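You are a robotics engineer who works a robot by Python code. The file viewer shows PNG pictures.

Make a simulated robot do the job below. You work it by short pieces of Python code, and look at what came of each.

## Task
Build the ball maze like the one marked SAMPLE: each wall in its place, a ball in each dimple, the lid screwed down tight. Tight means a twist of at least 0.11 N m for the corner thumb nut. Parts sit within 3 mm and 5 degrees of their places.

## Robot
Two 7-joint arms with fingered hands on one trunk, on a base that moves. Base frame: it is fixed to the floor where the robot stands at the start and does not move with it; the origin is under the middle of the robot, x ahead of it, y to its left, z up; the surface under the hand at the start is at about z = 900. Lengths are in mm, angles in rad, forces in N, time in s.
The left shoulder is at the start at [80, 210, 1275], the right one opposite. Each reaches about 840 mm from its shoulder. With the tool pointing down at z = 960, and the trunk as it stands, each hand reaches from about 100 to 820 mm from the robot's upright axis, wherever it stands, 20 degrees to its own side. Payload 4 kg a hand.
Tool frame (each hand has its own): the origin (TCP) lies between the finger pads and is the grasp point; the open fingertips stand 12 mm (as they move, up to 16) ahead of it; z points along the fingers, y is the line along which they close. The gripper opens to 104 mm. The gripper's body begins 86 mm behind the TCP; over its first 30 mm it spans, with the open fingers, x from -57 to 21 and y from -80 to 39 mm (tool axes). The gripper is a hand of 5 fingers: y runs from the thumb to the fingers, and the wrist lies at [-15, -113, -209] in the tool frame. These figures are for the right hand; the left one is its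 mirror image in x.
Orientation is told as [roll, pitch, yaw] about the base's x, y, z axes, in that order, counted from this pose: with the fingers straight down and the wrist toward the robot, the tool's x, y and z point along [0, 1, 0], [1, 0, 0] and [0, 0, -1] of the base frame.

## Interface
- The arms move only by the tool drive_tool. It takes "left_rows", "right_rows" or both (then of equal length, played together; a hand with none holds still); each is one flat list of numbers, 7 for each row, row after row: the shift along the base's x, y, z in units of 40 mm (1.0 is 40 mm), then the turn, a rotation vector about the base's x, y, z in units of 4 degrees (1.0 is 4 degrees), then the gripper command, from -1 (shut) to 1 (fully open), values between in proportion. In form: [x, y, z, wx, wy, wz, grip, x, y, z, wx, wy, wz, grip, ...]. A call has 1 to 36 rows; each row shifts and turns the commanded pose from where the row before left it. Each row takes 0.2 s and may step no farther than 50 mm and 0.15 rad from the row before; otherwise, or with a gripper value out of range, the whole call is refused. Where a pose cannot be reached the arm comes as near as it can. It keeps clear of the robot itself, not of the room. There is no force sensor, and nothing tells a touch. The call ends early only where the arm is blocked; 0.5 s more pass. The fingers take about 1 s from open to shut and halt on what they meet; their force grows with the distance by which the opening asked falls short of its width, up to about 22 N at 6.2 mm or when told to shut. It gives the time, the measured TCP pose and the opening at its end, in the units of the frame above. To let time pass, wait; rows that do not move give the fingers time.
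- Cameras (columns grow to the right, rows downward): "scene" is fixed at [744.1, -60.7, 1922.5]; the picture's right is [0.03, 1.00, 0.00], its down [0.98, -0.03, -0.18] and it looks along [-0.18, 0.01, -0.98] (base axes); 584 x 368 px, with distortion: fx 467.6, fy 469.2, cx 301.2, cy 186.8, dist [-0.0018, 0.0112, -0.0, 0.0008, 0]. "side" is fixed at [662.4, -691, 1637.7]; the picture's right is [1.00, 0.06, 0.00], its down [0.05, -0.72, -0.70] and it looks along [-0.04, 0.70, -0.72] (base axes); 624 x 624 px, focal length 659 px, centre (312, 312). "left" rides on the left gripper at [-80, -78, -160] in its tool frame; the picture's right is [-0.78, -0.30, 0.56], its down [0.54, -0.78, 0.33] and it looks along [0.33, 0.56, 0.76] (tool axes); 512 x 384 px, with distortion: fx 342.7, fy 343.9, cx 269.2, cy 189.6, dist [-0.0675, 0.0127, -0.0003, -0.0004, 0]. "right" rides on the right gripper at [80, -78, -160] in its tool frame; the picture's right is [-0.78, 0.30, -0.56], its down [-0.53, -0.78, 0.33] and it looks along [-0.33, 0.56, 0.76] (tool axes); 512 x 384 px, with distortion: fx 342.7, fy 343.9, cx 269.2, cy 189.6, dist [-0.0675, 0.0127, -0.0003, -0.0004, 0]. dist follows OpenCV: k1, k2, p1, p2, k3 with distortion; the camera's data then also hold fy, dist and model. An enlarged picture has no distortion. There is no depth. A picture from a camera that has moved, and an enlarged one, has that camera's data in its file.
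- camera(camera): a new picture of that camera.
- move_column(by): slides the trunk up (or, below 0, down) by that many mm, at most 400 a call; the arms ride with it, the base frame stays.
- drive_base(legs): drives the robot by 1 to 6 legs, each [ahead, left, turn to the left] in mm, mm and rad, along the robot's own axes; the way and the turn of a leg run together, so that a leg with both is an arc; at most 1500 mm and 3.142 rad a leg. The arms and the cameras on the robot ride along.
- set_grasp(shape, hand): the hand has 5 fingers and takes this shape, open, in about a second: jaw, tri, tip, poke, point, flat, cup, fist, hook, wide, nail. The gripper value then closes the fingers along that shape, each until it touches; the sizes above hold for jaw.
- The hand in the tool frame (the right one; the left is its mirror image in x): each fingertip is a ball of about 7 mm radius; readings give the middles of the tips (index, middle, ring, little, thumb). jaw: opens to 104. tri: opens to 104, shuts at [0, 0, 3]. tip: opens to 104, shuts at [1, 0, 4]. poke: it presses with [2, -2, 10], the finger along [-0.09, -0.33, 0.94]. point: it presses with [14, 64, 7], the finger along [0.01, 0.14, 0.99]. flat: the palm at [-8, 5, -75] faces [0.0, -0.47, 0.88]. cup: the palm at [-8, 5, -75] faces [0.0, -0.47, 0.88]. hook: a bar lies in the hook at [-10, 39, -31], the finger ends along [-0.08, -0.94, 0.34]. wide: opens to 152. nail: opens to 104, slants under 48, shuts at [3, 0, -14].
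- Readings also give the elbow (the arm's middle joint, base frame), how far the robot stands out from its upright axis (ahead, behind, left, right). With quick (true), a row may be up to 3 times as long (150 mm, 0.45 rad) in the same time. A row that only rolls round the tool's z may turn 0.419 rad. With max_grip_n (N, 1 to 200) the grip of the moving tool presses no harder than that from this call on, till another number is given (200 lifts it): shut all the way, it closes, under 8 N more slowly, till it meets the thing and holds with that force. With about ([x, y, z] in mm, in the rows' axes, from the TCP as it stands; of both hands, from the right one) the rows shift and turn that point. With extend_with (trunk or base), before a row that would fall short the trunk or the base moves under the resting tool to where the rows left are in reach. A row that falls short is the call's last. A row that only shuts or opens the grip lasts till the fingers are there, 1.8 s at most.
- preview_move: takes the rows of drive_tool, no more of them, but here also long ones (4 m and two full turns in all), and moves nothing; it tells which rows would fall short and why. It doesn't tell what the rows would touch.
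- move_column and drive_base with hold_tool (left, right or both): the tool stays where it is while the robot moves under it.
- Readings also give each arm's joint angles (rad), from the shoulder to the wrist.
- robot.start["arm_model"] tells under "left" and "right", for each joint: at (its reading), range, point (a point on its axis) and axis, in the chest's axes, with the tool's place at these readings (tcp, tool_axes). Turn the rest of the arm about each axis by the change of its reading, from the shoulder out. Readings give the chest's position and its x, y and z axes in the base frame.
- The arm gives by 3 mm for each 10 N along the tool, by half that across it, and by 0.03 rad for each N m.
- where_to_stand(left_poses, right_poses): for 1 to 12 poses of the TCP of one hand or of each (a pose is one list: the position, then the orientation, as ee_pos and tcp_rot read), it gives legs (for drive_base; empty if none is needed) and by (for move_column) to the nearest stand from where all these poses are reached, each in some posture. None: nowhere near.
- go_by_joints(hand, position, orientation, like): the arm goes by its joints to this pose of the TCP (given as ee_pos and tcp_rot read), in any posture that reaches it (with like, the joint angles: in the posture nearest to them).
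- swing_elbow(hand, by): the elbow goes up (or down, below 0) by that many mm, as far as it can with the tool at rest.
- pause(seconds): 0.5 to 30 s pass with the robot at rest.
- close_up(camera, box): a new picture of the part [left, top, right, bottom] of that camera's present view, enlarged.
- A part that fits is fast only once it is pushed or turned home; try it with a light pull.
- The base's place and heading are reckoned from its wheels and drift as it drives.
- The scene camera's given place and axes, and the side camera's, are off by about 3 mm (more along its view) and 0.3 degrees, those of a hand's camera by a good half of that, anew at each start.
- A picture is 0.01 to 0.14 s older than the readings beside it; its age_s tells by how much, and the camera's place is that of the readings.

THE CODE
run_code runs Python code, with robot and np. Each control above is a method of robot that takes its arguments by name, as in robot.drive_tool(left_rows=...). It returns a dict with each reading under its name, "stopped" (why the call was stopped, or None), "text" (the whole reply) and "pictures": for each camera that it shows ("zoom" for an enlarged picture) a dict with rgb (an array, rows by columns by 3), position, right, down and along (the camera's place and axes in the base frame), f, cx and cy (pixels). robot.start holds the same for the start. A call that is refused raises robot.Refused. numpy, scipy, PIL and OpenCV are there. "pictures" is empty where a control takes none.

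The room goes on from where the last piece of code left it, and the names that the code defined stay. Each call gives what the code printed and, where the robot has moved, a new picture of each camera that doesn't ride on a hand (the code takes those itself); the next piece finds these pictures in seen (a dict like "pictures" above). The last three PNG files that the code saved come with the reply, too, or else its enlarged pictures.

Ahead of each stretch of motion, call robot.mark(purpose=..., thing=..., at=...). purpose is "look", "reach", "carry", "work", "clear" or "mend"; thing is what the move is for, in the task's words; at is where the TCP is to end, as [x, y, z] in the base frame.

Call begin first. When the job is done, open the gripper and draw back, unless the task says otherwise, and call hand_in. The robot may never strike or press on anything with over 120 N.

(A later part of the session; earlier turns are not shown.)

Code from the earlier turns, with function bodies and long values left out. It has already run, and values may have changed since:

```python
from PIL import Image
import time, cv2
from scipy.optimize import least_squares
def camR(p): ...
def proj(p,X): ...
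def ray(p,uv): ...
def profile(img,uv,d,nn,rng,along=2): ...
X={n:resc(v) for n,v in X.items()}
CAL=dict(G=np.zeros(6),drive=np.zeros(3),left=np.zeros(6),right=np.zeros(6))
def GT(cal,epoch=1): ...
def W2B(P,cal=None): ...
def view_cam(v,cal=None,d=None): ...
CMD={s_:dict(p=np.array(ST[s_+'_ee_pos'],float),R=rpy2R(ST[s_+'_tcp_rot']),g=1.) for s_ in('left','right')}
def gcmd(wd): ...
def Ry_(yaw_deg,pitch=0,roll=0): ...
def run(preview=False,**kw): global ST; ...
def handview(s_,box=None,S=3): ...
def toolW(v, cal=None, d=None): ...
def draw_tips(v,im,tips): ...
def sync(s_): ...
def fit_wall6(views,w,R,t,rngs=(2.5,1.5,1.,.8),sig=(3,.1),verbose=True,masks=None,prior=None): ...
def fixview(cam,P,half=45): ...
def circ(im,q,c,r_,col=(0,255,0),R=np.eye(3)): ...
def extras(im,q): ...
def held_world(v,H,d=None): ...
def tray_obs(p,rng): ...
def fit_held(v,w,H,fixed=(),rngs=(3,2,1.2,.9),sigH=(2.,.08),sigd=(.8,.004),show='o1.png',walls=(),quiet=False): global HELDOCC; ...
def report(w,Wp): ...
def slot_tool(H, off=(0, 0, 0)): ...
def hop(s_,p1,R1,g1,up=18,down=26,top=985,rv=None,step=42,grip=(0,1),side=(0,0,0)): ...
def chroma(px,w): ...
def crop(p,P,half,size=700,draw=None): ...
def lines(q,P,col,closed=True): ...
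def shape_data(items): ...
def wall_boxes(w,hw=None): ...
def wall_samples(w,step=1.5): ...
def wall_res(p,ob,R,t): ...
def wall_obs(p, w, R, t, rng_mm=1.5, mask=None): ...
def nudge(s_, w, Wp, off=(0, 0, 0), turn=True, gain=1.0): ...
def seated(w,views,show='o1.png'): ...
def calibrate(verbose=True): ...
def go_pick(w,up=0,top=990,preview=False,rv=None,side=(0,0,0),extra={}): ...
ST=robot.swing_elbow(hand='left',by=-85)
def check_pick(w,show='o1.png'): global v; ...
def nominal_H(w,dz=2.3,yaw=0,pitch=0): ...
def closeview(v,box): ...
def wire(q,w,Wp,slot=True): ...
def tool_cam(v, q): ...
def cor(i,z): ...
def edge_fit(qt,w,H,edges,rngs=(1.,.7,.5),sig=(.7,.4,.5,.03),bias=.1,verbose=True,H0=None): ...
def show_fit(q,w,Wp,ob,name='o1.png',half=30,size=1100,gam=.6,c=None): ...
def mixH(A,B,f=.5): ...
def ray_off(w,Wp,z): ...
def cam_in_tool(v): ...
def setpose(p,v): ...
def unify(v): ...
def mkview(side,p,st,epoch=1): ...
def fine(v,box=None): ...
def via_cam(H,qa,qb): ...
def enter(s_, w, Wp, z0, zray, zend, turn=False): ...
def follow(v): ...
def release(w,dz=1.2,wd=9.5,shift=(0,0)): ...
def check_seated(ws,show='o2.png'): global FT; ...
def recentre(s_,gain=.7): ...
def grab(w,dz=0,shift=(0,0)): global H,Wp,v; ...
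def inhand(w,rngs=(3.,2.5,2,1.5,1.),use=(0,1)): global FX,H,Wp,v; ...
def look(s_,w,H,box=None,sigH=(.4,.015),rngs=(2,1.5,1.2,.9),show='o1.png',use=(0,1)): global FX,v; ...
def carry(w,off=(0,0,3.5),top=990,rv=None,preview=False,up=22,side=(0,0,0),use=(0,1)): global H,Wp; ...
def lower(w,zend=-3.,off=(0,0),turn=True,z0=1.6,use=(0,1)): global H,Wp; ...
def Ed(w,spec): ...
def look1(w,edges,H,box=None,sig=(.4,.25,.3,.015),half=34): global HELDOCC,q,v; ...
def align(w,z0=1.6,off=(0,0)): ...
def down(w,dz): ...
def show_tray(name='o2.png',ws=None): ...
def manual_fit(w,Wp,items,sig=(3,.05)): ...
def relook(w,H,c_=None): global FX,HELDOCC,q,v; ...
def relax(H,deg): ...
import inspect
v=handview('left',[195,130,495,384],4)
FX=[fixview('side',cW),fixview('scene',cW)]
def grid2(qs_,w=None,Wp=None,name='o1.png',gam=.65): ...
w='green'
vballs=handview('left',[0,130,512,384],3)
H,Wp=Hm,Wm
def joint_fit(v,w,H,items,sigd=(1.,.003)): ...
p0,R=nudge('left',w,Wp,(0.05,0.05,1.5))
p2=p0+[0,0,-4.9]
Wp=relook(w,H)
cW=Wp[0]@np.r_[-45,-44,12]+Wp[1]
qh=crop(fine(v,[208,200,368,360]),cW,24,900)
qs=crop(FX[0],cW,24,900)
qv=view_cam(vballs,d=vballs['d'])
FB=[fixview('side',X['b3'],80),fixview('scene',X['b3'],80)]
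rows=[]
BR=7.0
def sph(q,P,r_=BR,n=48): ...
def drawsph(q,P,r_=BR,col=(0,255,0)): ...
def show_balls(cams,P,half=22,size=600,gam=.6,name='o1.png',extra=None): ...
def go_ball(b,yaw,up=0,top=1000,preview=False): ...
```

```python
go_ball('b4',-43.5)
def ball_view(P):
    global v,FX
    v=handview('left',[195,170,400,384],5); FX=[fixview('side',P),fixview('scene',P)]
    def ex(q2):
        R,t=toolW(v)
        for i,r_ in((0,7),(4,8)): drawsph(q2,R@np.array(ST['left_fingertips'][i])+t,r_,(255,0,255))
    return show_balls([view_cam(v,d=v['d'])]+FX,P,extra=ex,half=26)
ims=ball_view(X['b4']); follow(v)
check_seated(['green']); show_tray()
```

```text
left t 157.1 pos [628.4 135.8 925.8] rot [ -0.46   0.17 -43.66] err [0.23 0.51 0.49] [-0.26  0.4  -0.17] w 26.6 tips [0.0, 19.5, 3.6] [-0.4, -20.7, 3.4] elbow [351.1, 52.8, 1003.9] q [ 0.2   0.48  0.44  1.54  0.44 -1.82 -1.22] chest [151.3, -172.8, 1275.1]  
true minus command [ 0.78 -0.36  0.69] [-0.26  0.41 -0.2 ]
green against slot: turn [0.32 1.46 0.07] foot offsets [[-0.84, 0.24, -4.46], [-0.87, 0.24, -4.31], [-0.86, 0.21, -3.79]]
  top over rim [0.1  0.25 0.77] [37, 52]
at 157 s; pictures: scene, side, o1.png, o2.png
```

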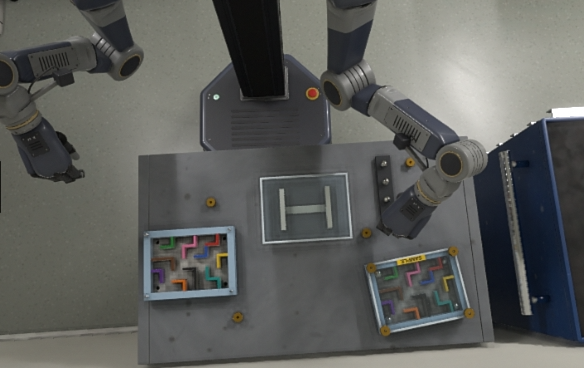

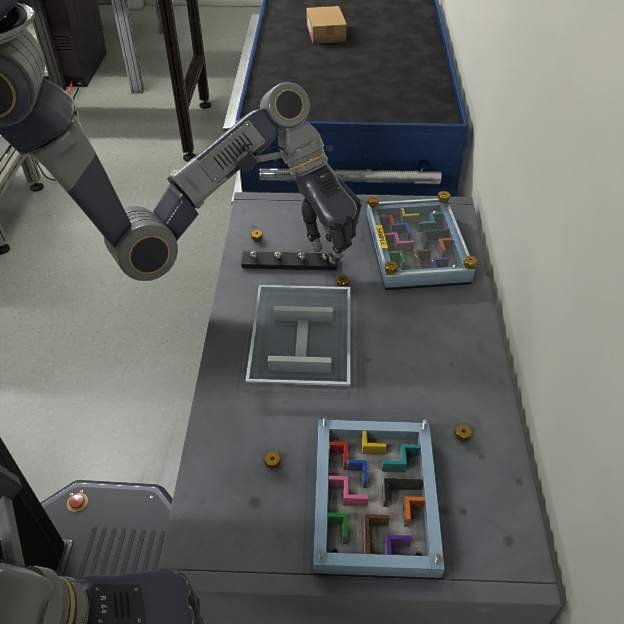

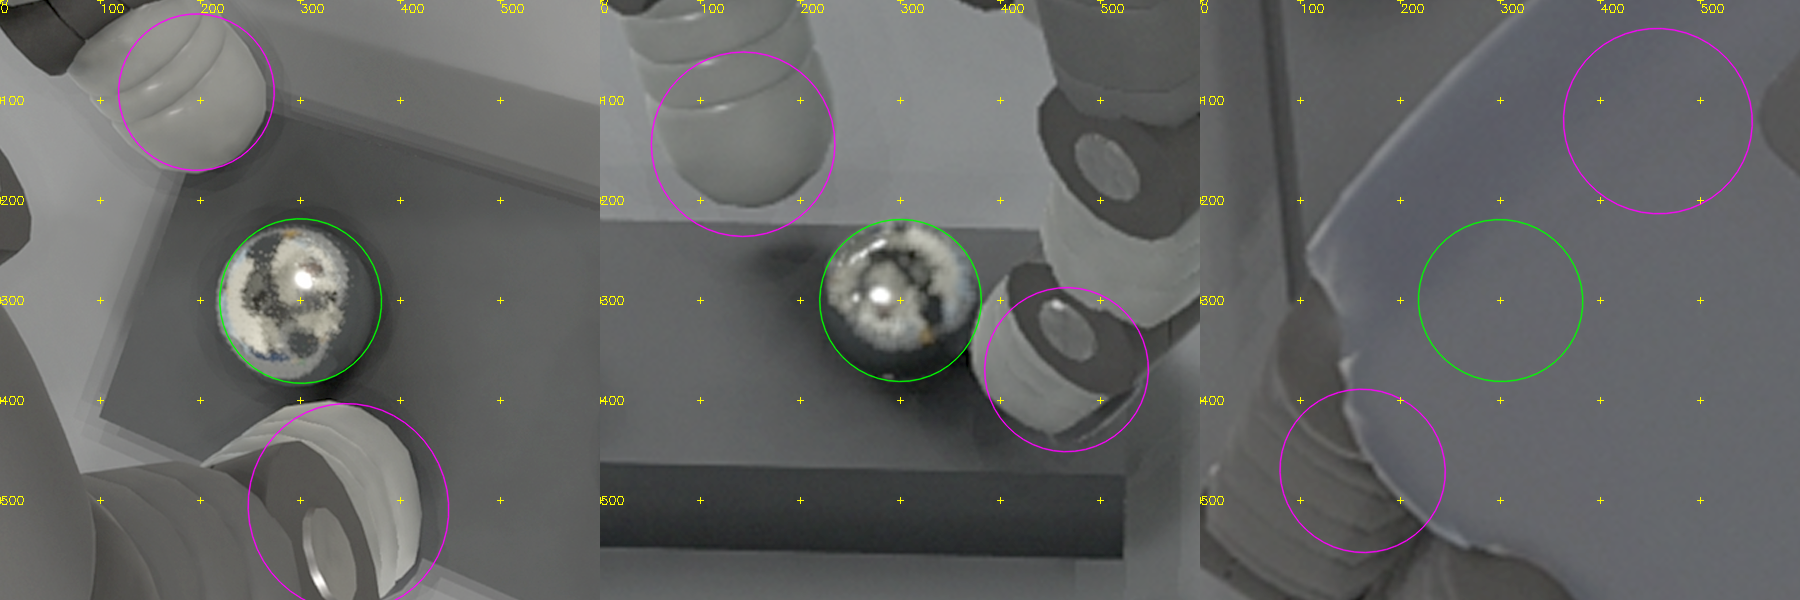

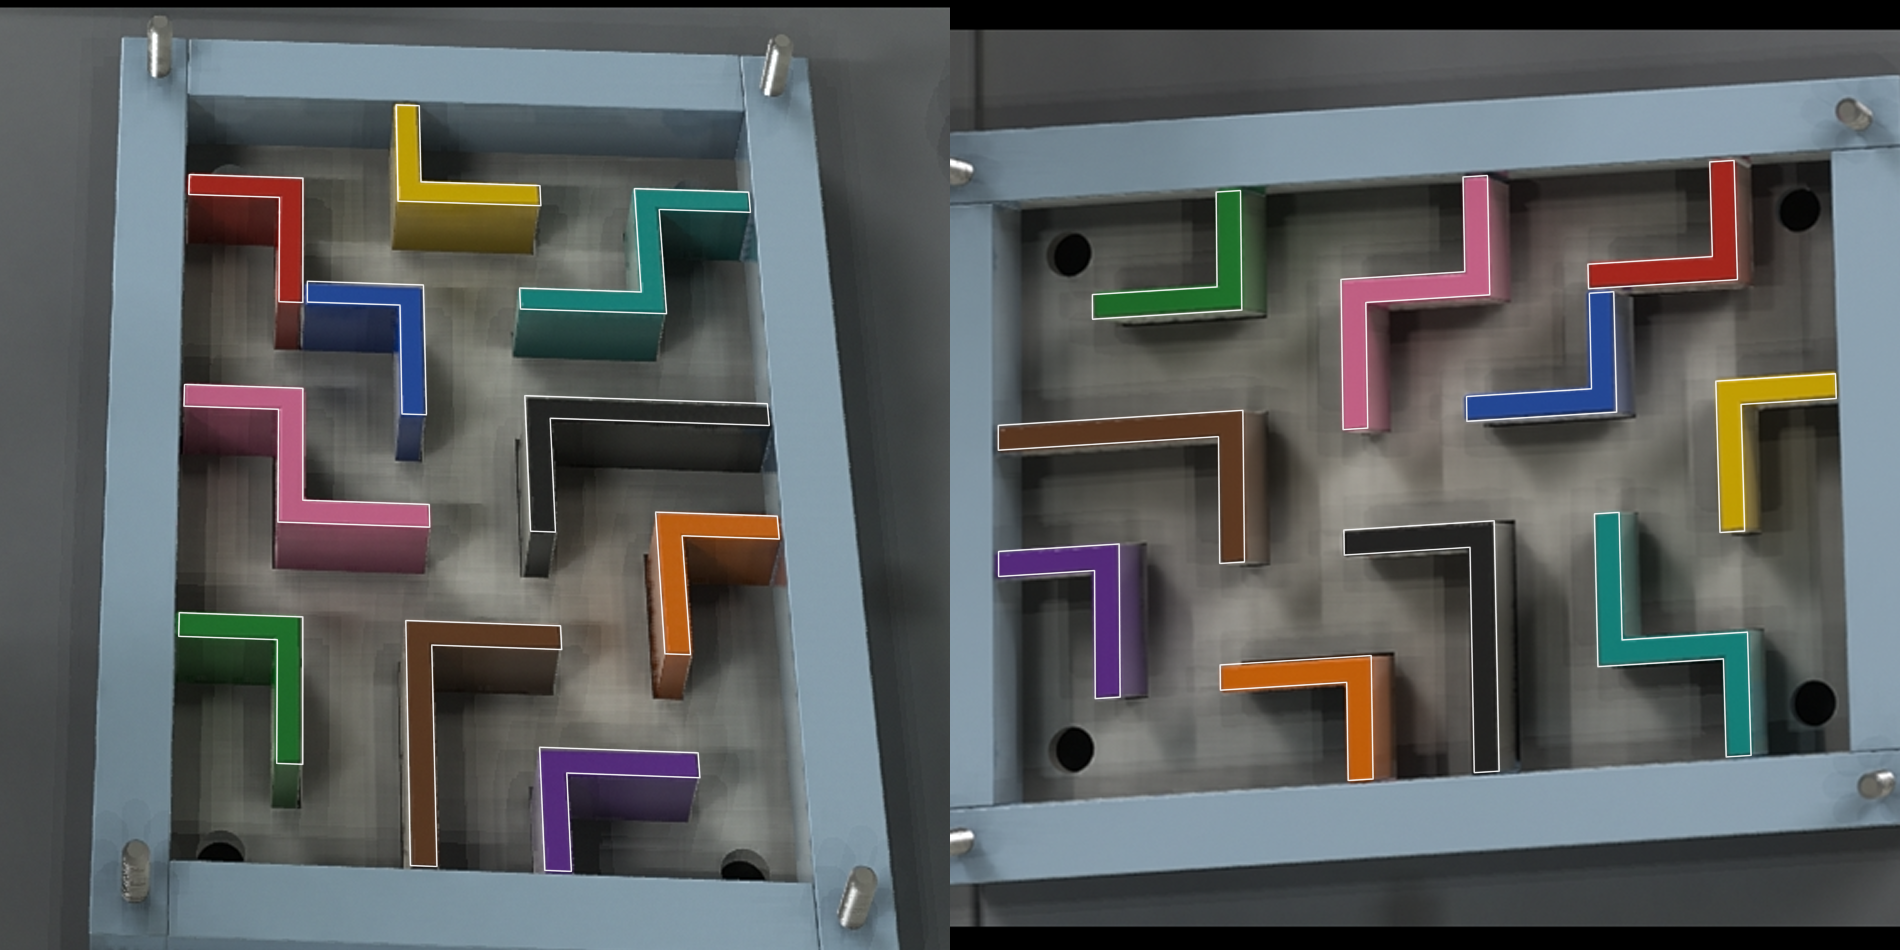

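```python
def ball_in_tool(q2,uv,zt=None):
    # ray through the ball's middle in the tool frame; its depth comes from the ball's known height
    R,t=toolW(v); d=ray(q2,uv); d=np.array(d).ravel(); o=q2['position']
    if zt is None: P=o+d*((916.0-o[2])/d[2]); return R.T@(P-t)
    o=R.T@(o-t); d=R.T@d; return o+d*((zt-o[2])/d[2])
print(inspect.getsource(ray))
bt=ball_in_tool(ims[0],(297,304)); print(bt); R_,t_=toolW(v); print(R_.T@(X['b4']-t_))
```

```text
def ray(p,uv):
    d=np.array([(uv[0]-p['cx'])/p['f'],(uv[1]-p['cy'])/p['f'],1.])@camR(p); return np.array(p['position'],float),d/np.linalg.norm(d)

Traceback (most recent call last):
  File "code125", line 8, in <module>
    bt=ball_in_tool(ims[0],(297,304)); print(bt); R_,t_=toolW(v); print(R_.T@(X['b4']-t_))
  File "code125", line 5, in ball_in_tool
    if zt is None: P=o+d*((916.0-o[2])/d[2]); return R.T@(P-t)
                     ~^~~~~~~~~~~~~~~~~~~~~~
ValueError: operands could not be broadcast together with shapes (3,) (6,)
at 157 s; pictures: none, as the robot has not moved
```

```python
def ball_in_tool(q2,uv,zt=None):
    R,t=toolW(v); o,d=ray(q2,uv)
    if zt is None: P=o+d*((916.0-o[2])/d[2]); return R.T@(P-t)
    o=R.T@(o-t); d=R.T@d; return o+d*((zt-o[2])/d[2])
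bt=ball_in_tool(ims[0],(297,304)); print(bt); R_,t_=toolW(v); print(R_.T@(X['b4']-t_))
```

```text
[ 0.19 -0.98  8.69]
[-0.21 -0.8   8.7 ]
at 157 s; pictures: none, as the robot has not moved
```

```python
def pinch_ball(bt,aim=(-0.2,-0.7,6.1)):
    global v,FX
    c=CMD['left']; p=c['p']+c['R']@(np.array(bt)-aim); R=c['R']
    robot.mark(purpose='reach',thing='ball',at=p.round(1).tolist())
    run(left=[(p,R,gcmd(21),1),(p,R,gcmd(19),1),(p,R,-1,1),(p,R,-1,1)],max_grip_n=5)
pinch_ball([0.3,-0.8,8.8])
ims=ball_view(X['b4']); follow(v)
```

```text
left t 159.2 pos [629.9 135.3 925.2] rot [ -0.46   0.17 -43.66] err [ 1.46 -0.42  2.59] [-0.26  0.4  -0.17] w 16.2 tips [-1.1, 11.4, 2.6] [-0.2, -10.7, 1.1] elbow [349.6, 53.8, 998.9] q [ 0.2   0.48  0.44  1.54  0.44 -1.81 -1.22] chest [151.1, -172.9, 1275.2]  
true minus command [ 1.02 -0.47  1.9 ] [-0.23  0.4  -0.18]
at 159 s; pictures: scene, side, o1.png
```

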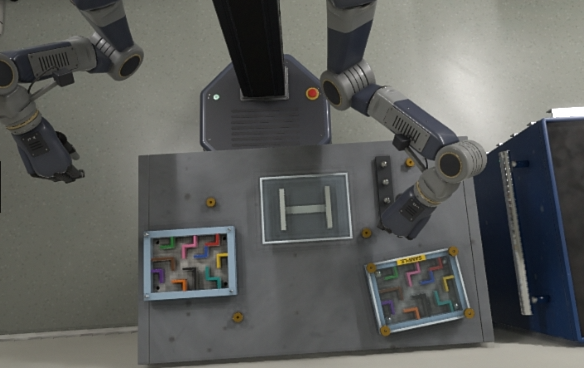

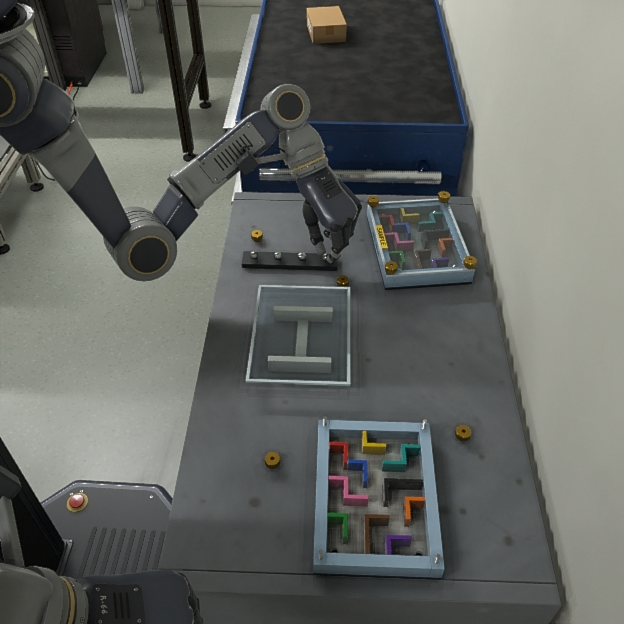

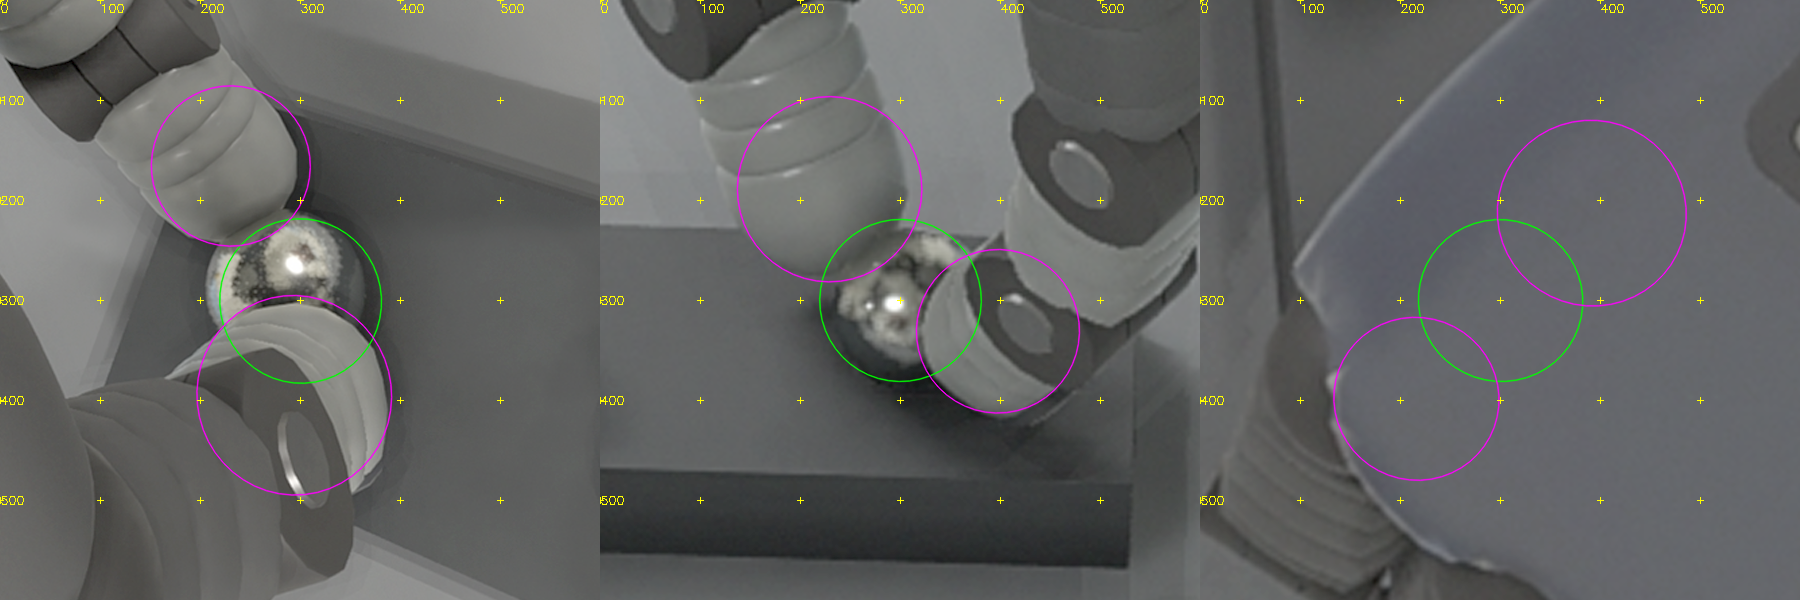

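```python
c=CMD['left']; p0,R=c['p'].copy(),c['R']; p=p0+[0,0,-3.2]+R@[0.2,0,0]
robot.mark(purpose='mend',thing='ball',at=p.round(1).tolist())
run(left=[(p0,R,gcmd(20),1),(p,R,gcmd(20),2),(p,R,gcmd(20),1)])
ims=ball_view(X['b4']); follow(v)
```

```text
left t 160.6 pos [629.2 135.4 922. ] rot [ -0.34   0.11 -43.72] err [ 0.62 -0.47  2.59] [-0.22  0.28 -0.22] w 19.5 tips [-0.4, 14.9, 2.9] [0.4, -13.3, 1.7] elbow [349.0, 50.5, 999.7] q [ 0.2   0.48  0.44  1.53  0.45 -1.81 -1.23] chest [150.9, -173.2, 1275.2]  
true minus command [ 1.49 -1.1   2.94] [-0.21  0.26 -0.18]
at 161 s; pictures: scene, side, o1.png
```

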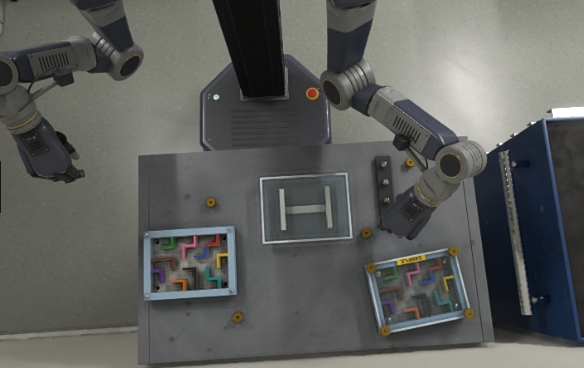

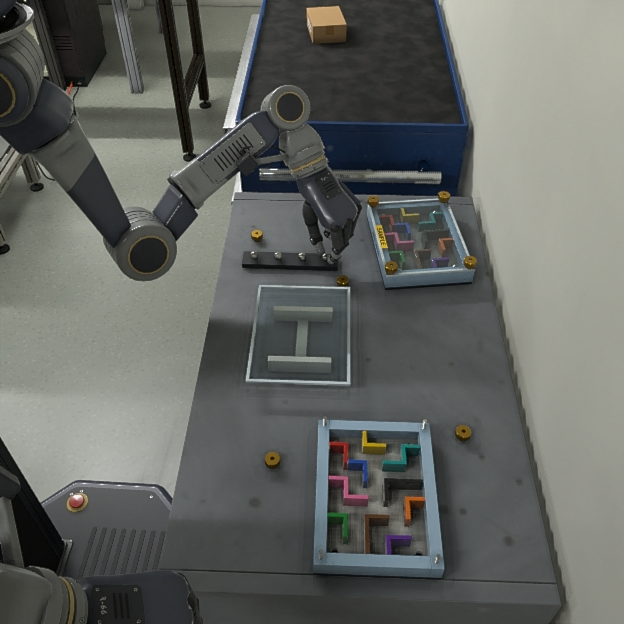

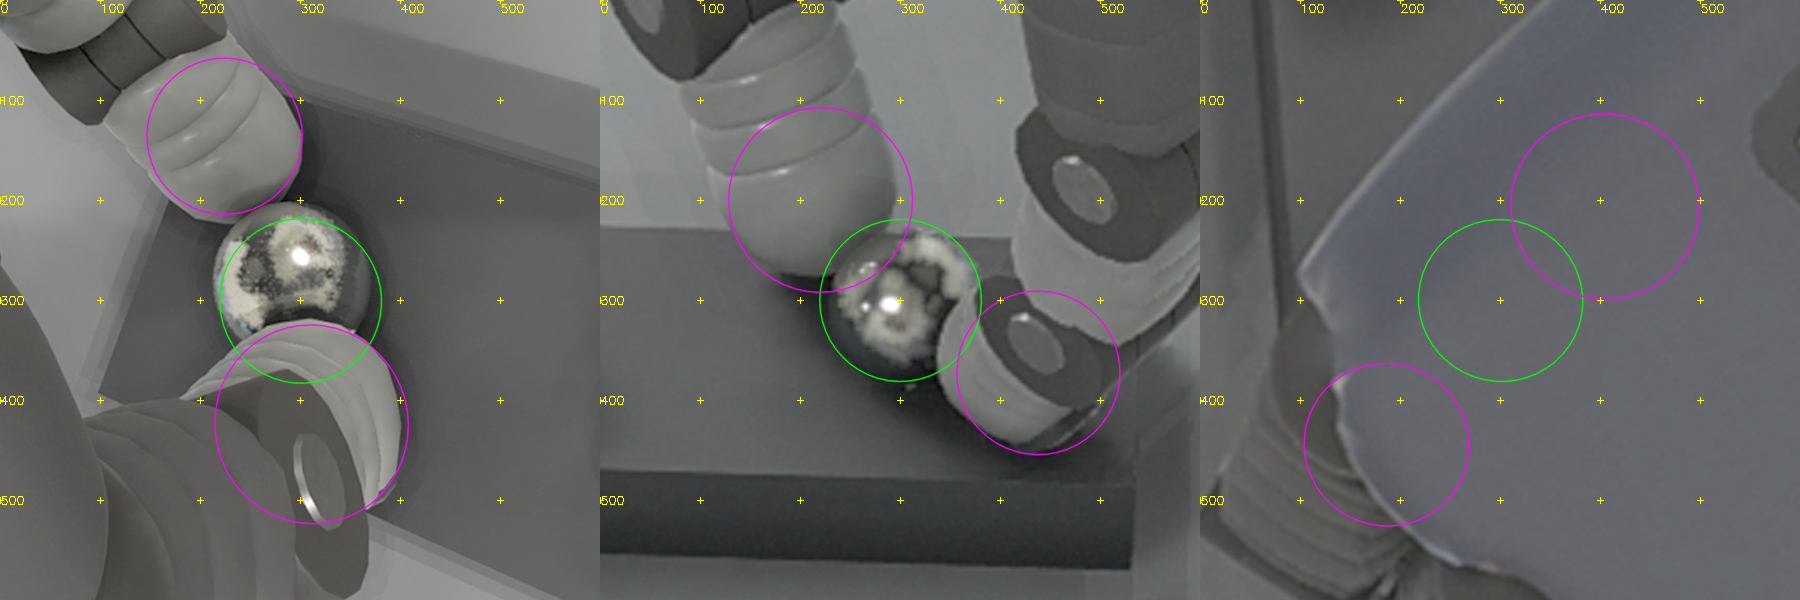

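```python
c=CMD['left']; p,R=c['p'].copy(),c['R']
robot.mark(purpose='reach',thing='ball',at=(p+[0,0,7]).round(1).tolist())
run(left=[(p+[0,0,.5],R,-1,1),(p+[0,0,.5],R,-1,1),(p+[0,0,.5],R,-1,1),(p+[0,0,3],R,-1,1),(p+[0,0,7],R,-1,1),(p+[0,0,7],R,-1,1)],max_grip_n=5)
ims=ball_view(X['b4']+[0,0,4]); follow(v)
```

```text
left t 162.3 pos [628.6 135.5 929.4] rot [ -0.4    0.23 -43.66] err [ 0.02 -0.37  2.99] [-0.18  0.4  -0.17] w 5.0 tips [-2.4, 6.3, 2.6] [0.6, -6.8, 1.7] elbow [351.7, 54.4, 1002.1] q [ 0.2   0.48  0.44  1.54  0.44 -1.83 -1.22] chest [150.9, -173.1, 1275.2]  
true minus command [ 1.06 -0.67  2.37] [-0.21  0.38 -0.15]
at 162 s; pictures: scene, side, o1.png
```

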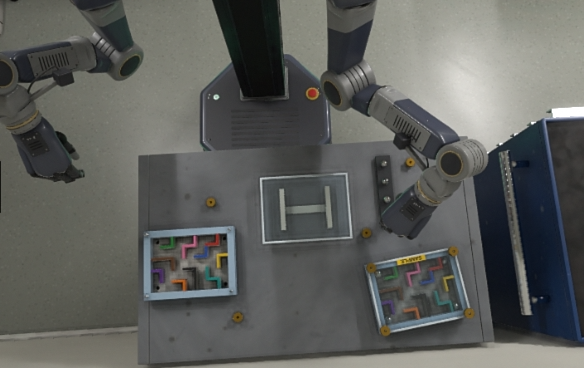

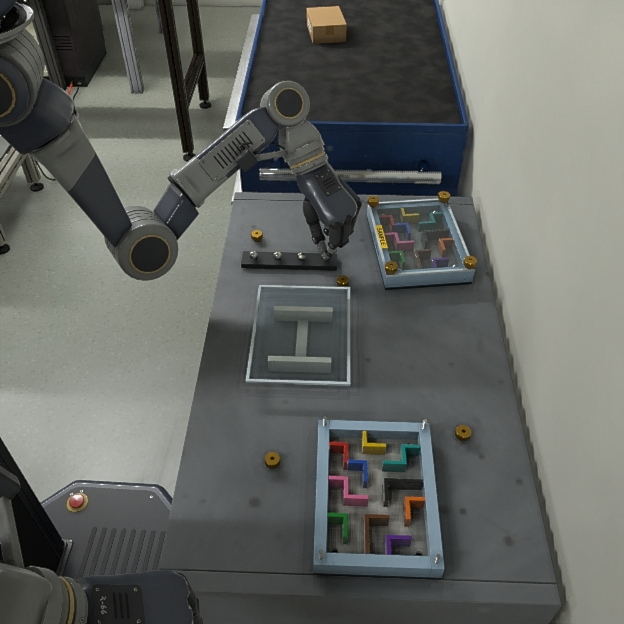

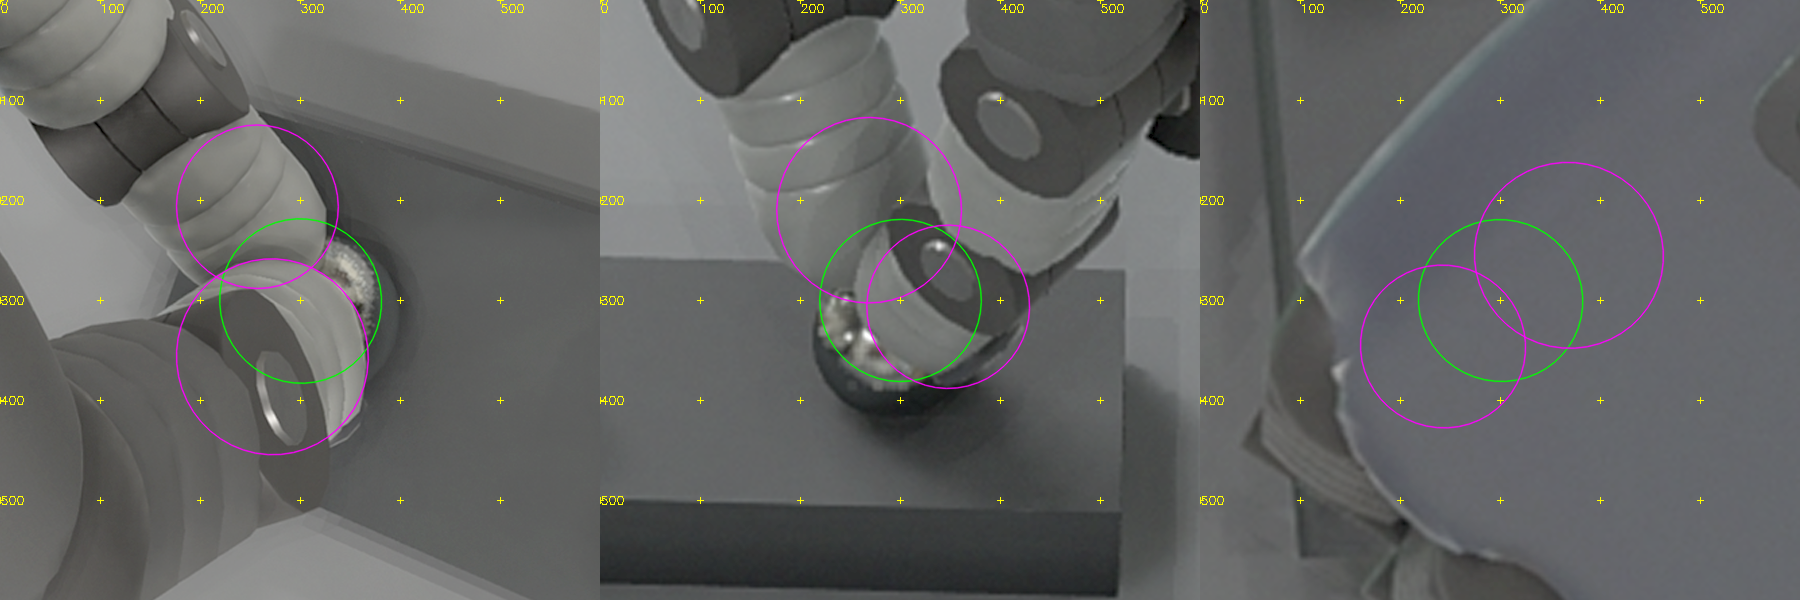

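```python
c=CMD['left']; p,R=c['p'].copy(),c['R']; p1=p+[0,0,18]
robot.mark(purpose='mend',thing='ball',at=p1.round(1).tolist())
run(left=[(p+[0,0,7],R,gcmd(10),1),(p1,R,gcmd(25),1)])
ST=robot.set_grasp(shape='nail',hand='left'); print(ST['left_fingertips'],ST['left_grip_width']); CMD['left']['g']=1.
run(left=[(p1,R,gcmd(24),1),(p1,R,gcmd(24),1)]); print(ST['left_fingertips'])
v=handview('left',[160,130,420,384],4); P=X['b4']+[0,0,22]; FX=[fixview('side',P),fixview('scene',P)]
def ex(q2):
    R,t=toolW(v)
    for i,r_ in((0,7),(4,7)): drawsph(q2,R@np.array(ST['left_fingertips'][i])+t,r_,(255,0,255))
    drawsph(q2,X['b4'],BR,(0,255,255))
ims=show_balls([view_cam(v,d=v['d']),FX[0]],P+[0,0,8],extra=ex,half=42,size=900); follow(v)
```

```text
left t 163.2 pos [629.  135.  945.5] rot [ -0.4    0.23 -43.66] err [ 0.42 -0.87  1.09] [-0.18  0.4  -0.17] w 22.9 tips [-0.5, 19.6, 4.5] [-0.4, -20.1, 1.9] elbow [361.3, 56.9, 1004.9] q [ 0.2   0.52  0.44  1.57  0.44 -1.87 -1.19] chest [151.2, -173.0, 1275.1]  
[[-0.6, 58.2, 2.1], [8.8, -4.4, -47.3], [25.3, -7.1, -55.6], [36.6, -8.2, -61.5], [0.1, -59.9, 2.5]] 103.3
left t 166.3 pos [629.  135.1 945.3] rot [ -0.4    0.23 -43.66] err [ 0.42 -0.77  0.89] [-0.18  0.4  -0.17] w 23.3 tips [-1.7, 18.9, -13.3] [-1.4, -19.0, -14.6] elbow [361.3, 56.9, 1004.9] q [ 0.2   0.52  0.44  1.57  0.44 -1.87 -1.19] chest [151.3, -172.8, 1275.1]  
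[[-1.7, 18.9, -13.3], [8.8, -4.4, -47.3], [25.3, -7.1, -55.6], [36.6, -8.2, -61.5], [-1.4, -19.0, -14.6]]
true minus command [ 1.1  -1.42  1.1 ] [-0.19  0.35 -0.14]
at 166 s; pictures: scene, side, o1.png
```

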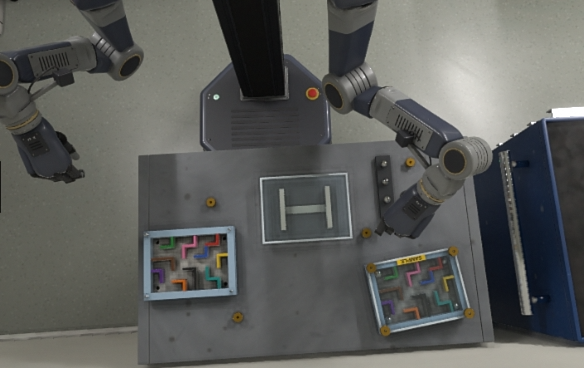

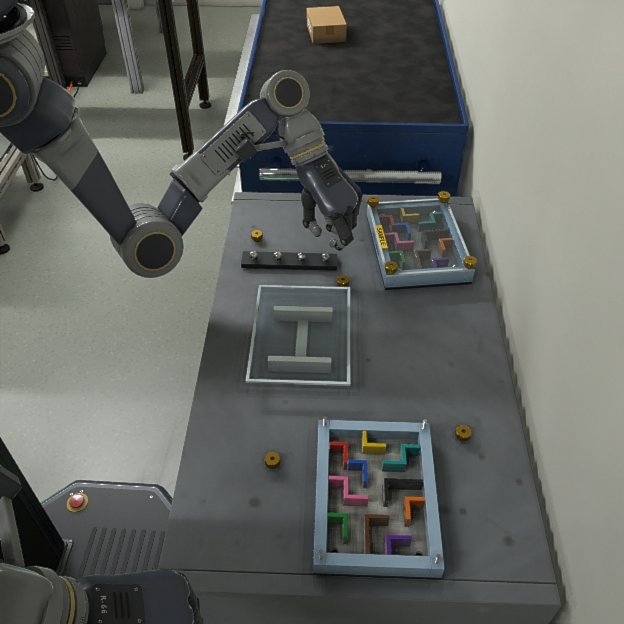

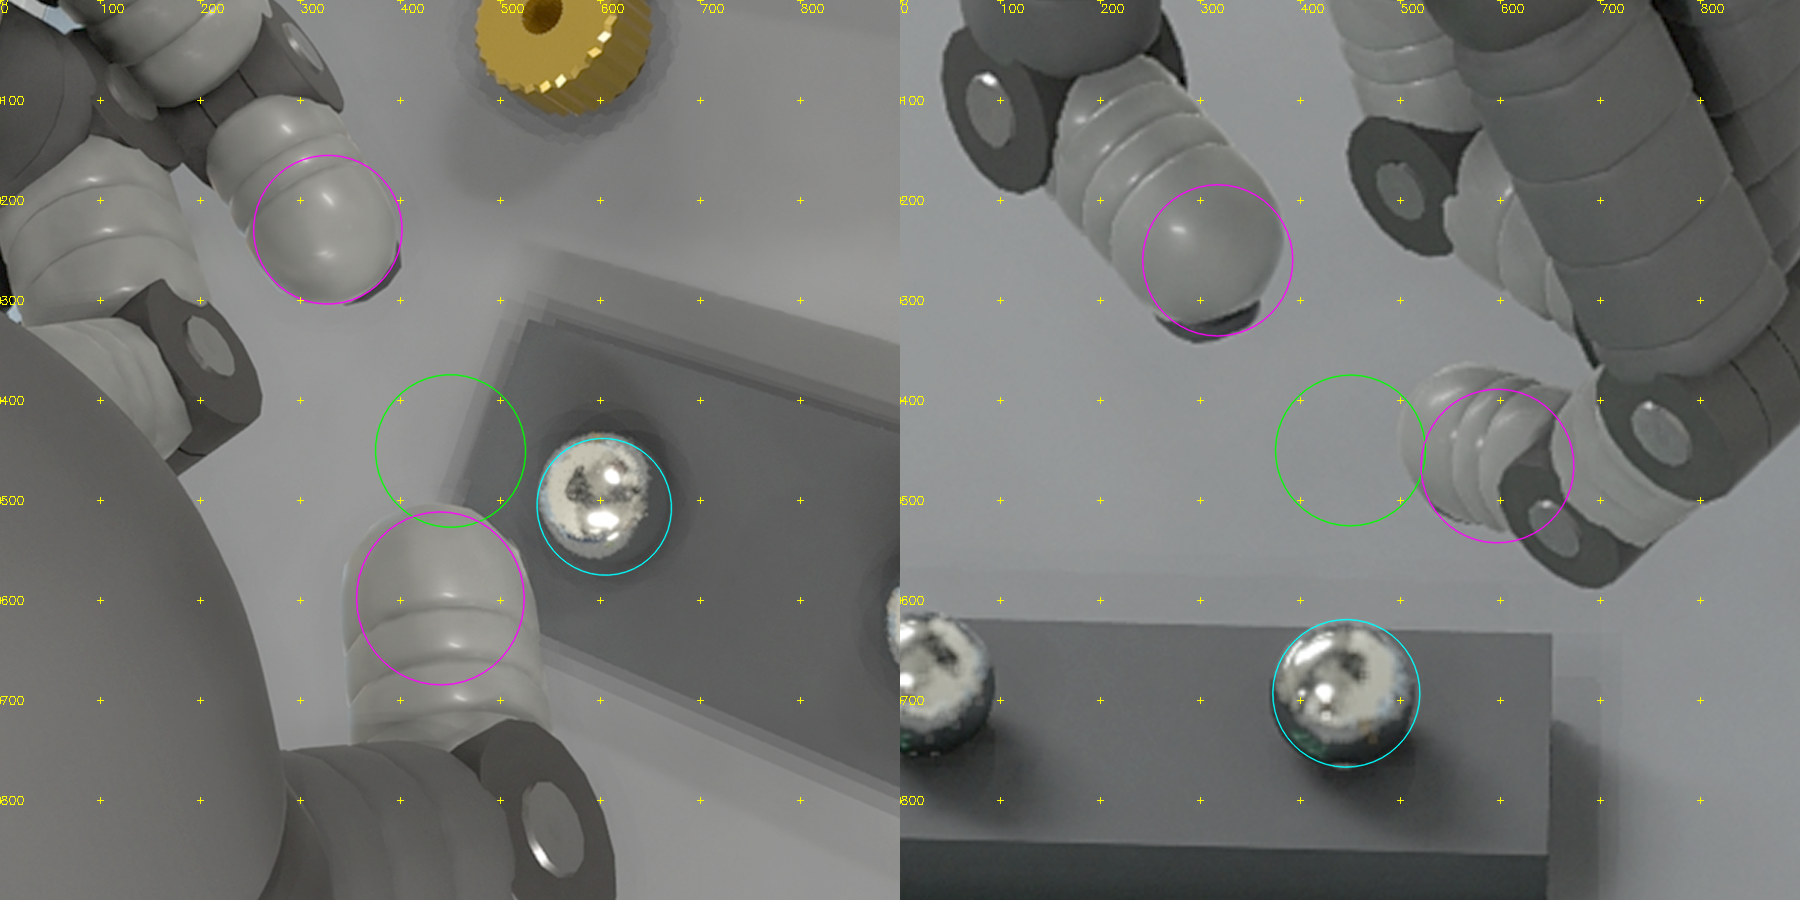

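```python
def fit_sphere_img(q2,P,r_=BR,rng=(1.3,.8,.5),keep=None):
    # shift P across the line of sight till its outline sits on the picture's edge
    img=cv2.GaussianBlur((255*(q2['rgb']/255.)**.7).astype(np.float32),(0,0),1.5); M=camR(q2); P=np.array(P,float)
    ppm=q2['f']/((P-q2['position'])@M[2])
    for rg in rng:
        U=proj(q2,sph(q2,P,r_,72)); c=U.mean(0); N=(U-c)/np.linalg.norm(U-c,axis=1)[:,None]; ob=[]
        for u,n in zip(U,N):
            if keep is not None and not keep(u): continue
            ts,pr=profile(img,u,np.array([-n[1],n[0]]),n,rg*ppm,int(.3*ppm)); g=np.linalg.norm(np.gradient(pr,axis=0),axis=1)
            pk=[j for j in range(1,len(g)-1) if g[j]>=g[j-1] and g[j]>=g[j+1] and g[j]>.35*g.max() and g[j]>1.]
            if pk: ob.append((n,ts[pk[-1]]/ppm,u+n*ts[pk[-1]]))
        A=np.array([o[0] for o in ob]); b=np.array([o[1] for o in ob])
        s=least_squares(lambda x:(A@x-b)/.12,np.zeros(2),loss='cauchy'); P=P+s.x@M[:2]
    print('n',len(ob),'rms',np.median(np.abs(A@s.x-b))*1.48); return P,[o[2] for o in ob]
def ball_fit(cams,P,name='o1.png',half=13):
    out=[];ims=[]
    for cam_ in cams:
        q2=crop(cam_,P,half,600); P2,pts=fit_sphere_img(q2,P); out.append(P2)
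        q3=dict(q2); q3['rgb']=(255*(q2['rgb']/255.)**.55).astype(np.uint8); drawsph(q3,P2)
        for u in pts: cv2.circle(q3['rgb'],tuple(np.round(u).astype(int)),2,(255,0,255),-1)
        ims.append(q3['rgb'])
    Image.fromarray(np.hstack(ims)).save(name); return out
qf=fine(v,[270,230,370,330])
Ph,Ps=ball_fit([qf,FX[0]],X['b4']); print(Ph-X['b4'],Ps-X['b4'])
bt=ball_in_tool(qf,proj(qf,Ph)[0]); print(bt)
```

```text
n 35 rms 0.11291414330566203
n 48 rms 0.13473952267114994
[ 0.08 -0.54  0.17] [-0.34 -0.15 -0.13]
[-0.51 -1.1  28.21]
at 166 s; pictures: o1.png
```

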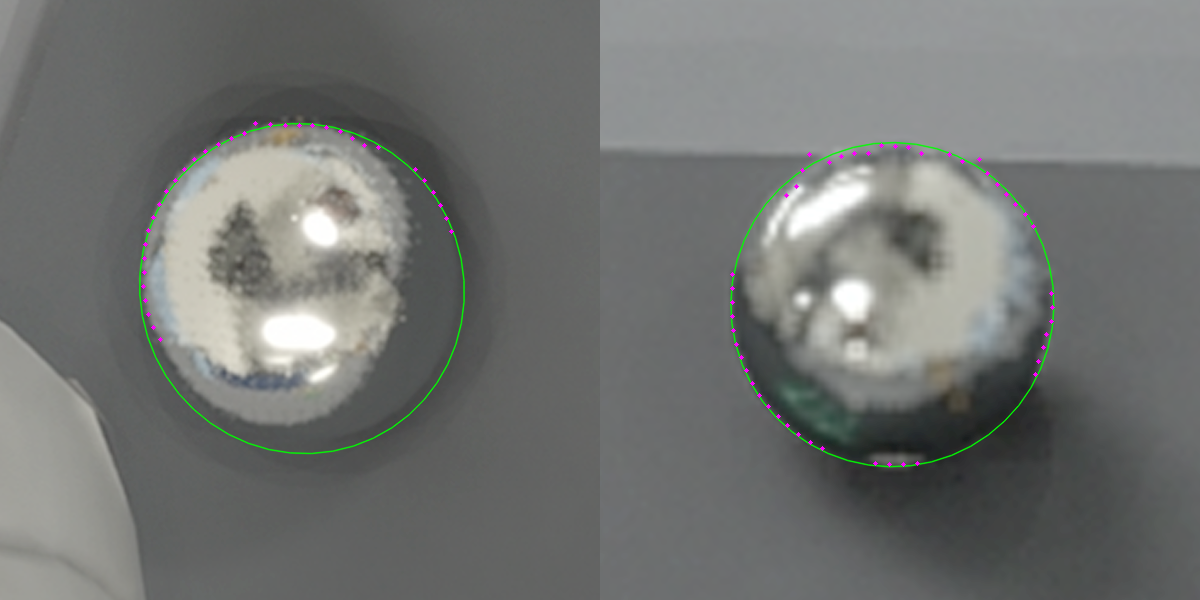

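```python
c=CMD['left']; R=c['R']; Rv,_=toolW(v); p=c['p']+GT(CAL)[0].T@Rv@(bt-[-2.0,0,-11.3])
robot.mark(purpose='reach',thing='ball',at=p.round(1).tolist())
run(left=[(p+[0,0,20],R,gcmd(24),1),(p+[0,0,6],R,gcmd(24),1),(p,R,gcmd(24),1),(p,R,gcmd(24),1)])
def nail_view(P,half=26,size=800,use=('side',)):
    global v,FX
    v=handview('left',[190,160,350,320],6); FX=[fixview(k,P) for k in use]
    def ex(q2):
        R,t=toolW(v)
        for i,r_ in((0,7),(4,7)): drawsph(q2,R@np.array(ST['left_fingertips'][i])+t,r_,(255,0,255))
    follow(v); return show_balls([view_cam(v,d=v['d'])]+FX,P,extra=ex,half=half,size=size)
ims=nail_view(X['b4'])
```

```text
left t 167.2 pos [629.  137.6 906.3] rot [ -0.46   0.23 -43.66] err [ 0.46 -0.    1.4 ] [-0.22  0.44 -0.17] w 23.6 tips [-2.1, 18.1, -13.2] [-2.0, -20.2, -15.6] elbow [343.0, 53.3, 999.5] q [ 0.21  0.45  0.44  1.5   0.45 -1.77 -1.25] chest [151.2, -172.9, 1275.1]  
true minus command [ 1.14 -0.96  1.49] [-0.23  0.43 -0.18]
at 167 s; pictures: scene, side, o1.png
```

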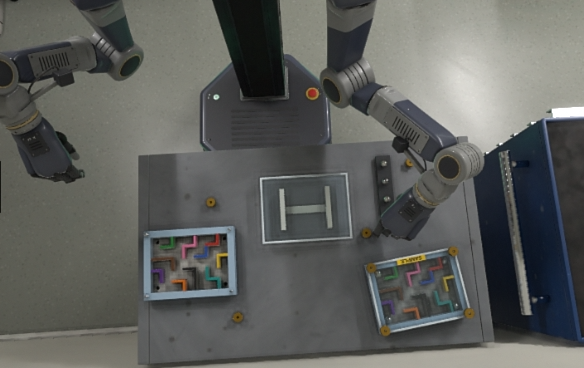

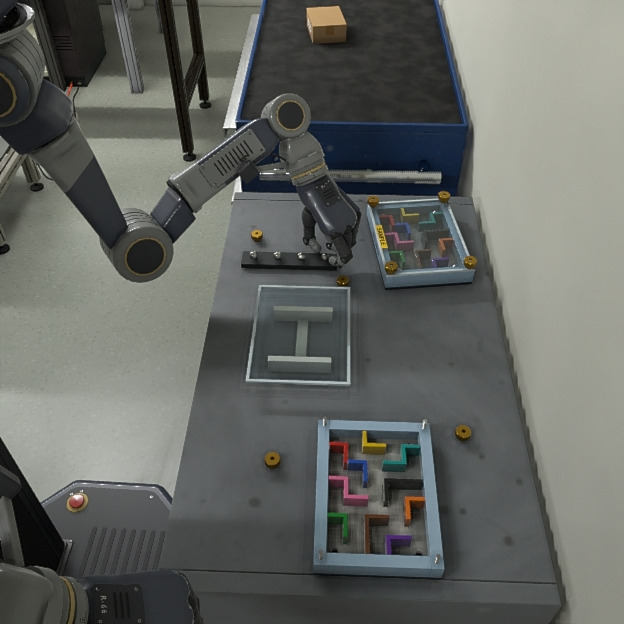

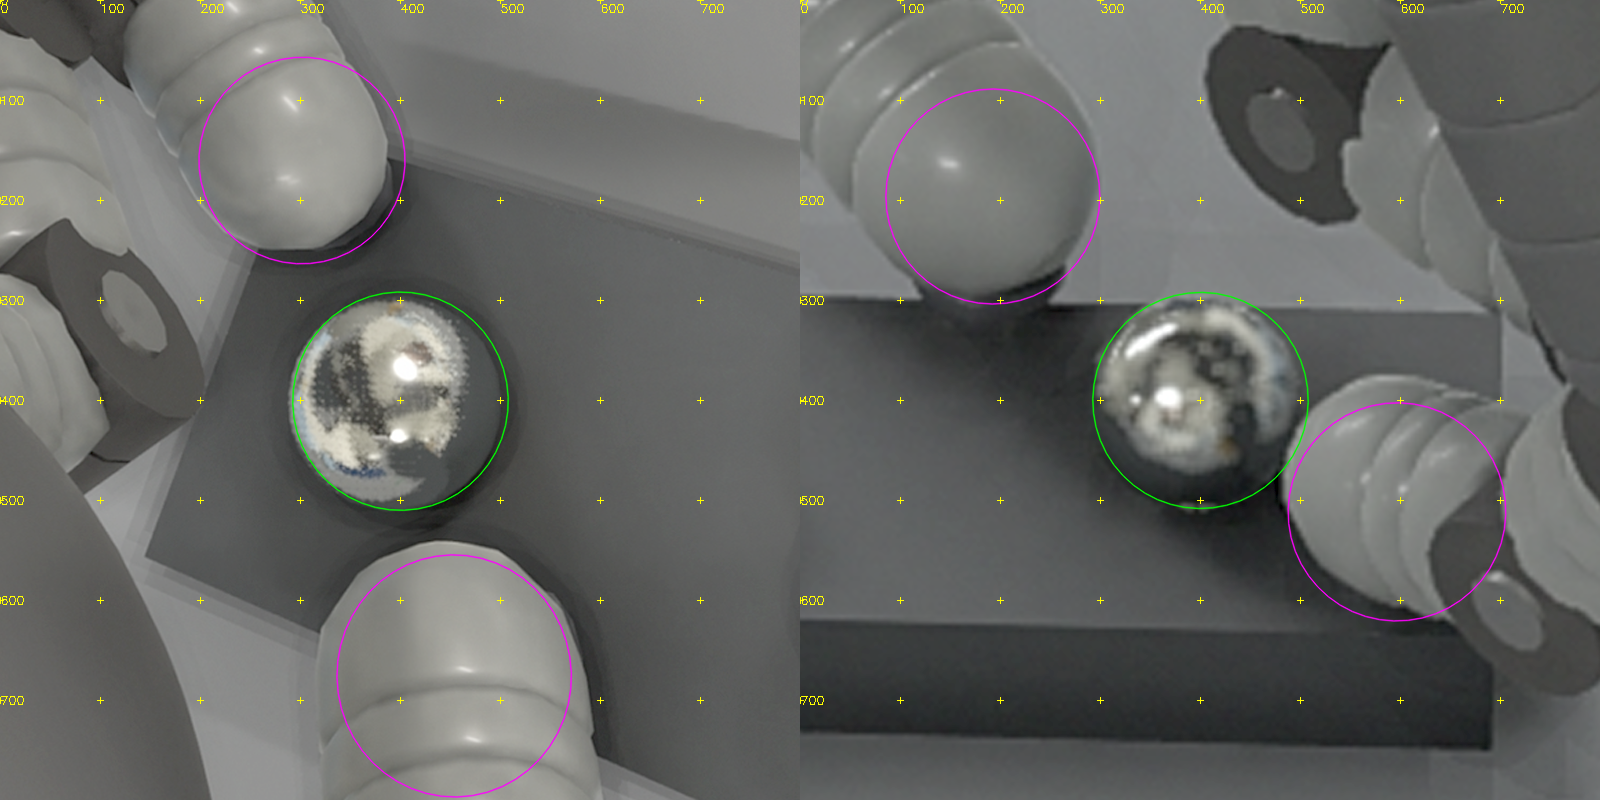

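```python
p2=p+[0,0,-1.3]
run(left=[(p2,R,gcmd(24),1),(p2,R,-1,1),(p2,R,-1,1)],max_grip_n=5)
ims=nail_view(X['b4'])
```

```text
left t 168.9 pos [630.6 137.2 903.9] rot [ -0.4    0.23 -43.66] err [ 2.06 -0.4   0.3 ] [-0.18  0.4  -0.17] w 8.1 tips [-3.5, 10.3, -13.3] [-2.8, -13.9, -14.9] elbow [342.8, 52.1, 995.3] q [ 0.2   0.45  0.44  1.5   0.45 -1.76 -1.25] chest [151.3, -172.9, 1275.1]  
true minus command [ 2.12 -0.94  0.58] [-0.19  0.44 -0.11]
at 169 s; pictures: scene, side, o1.png
```

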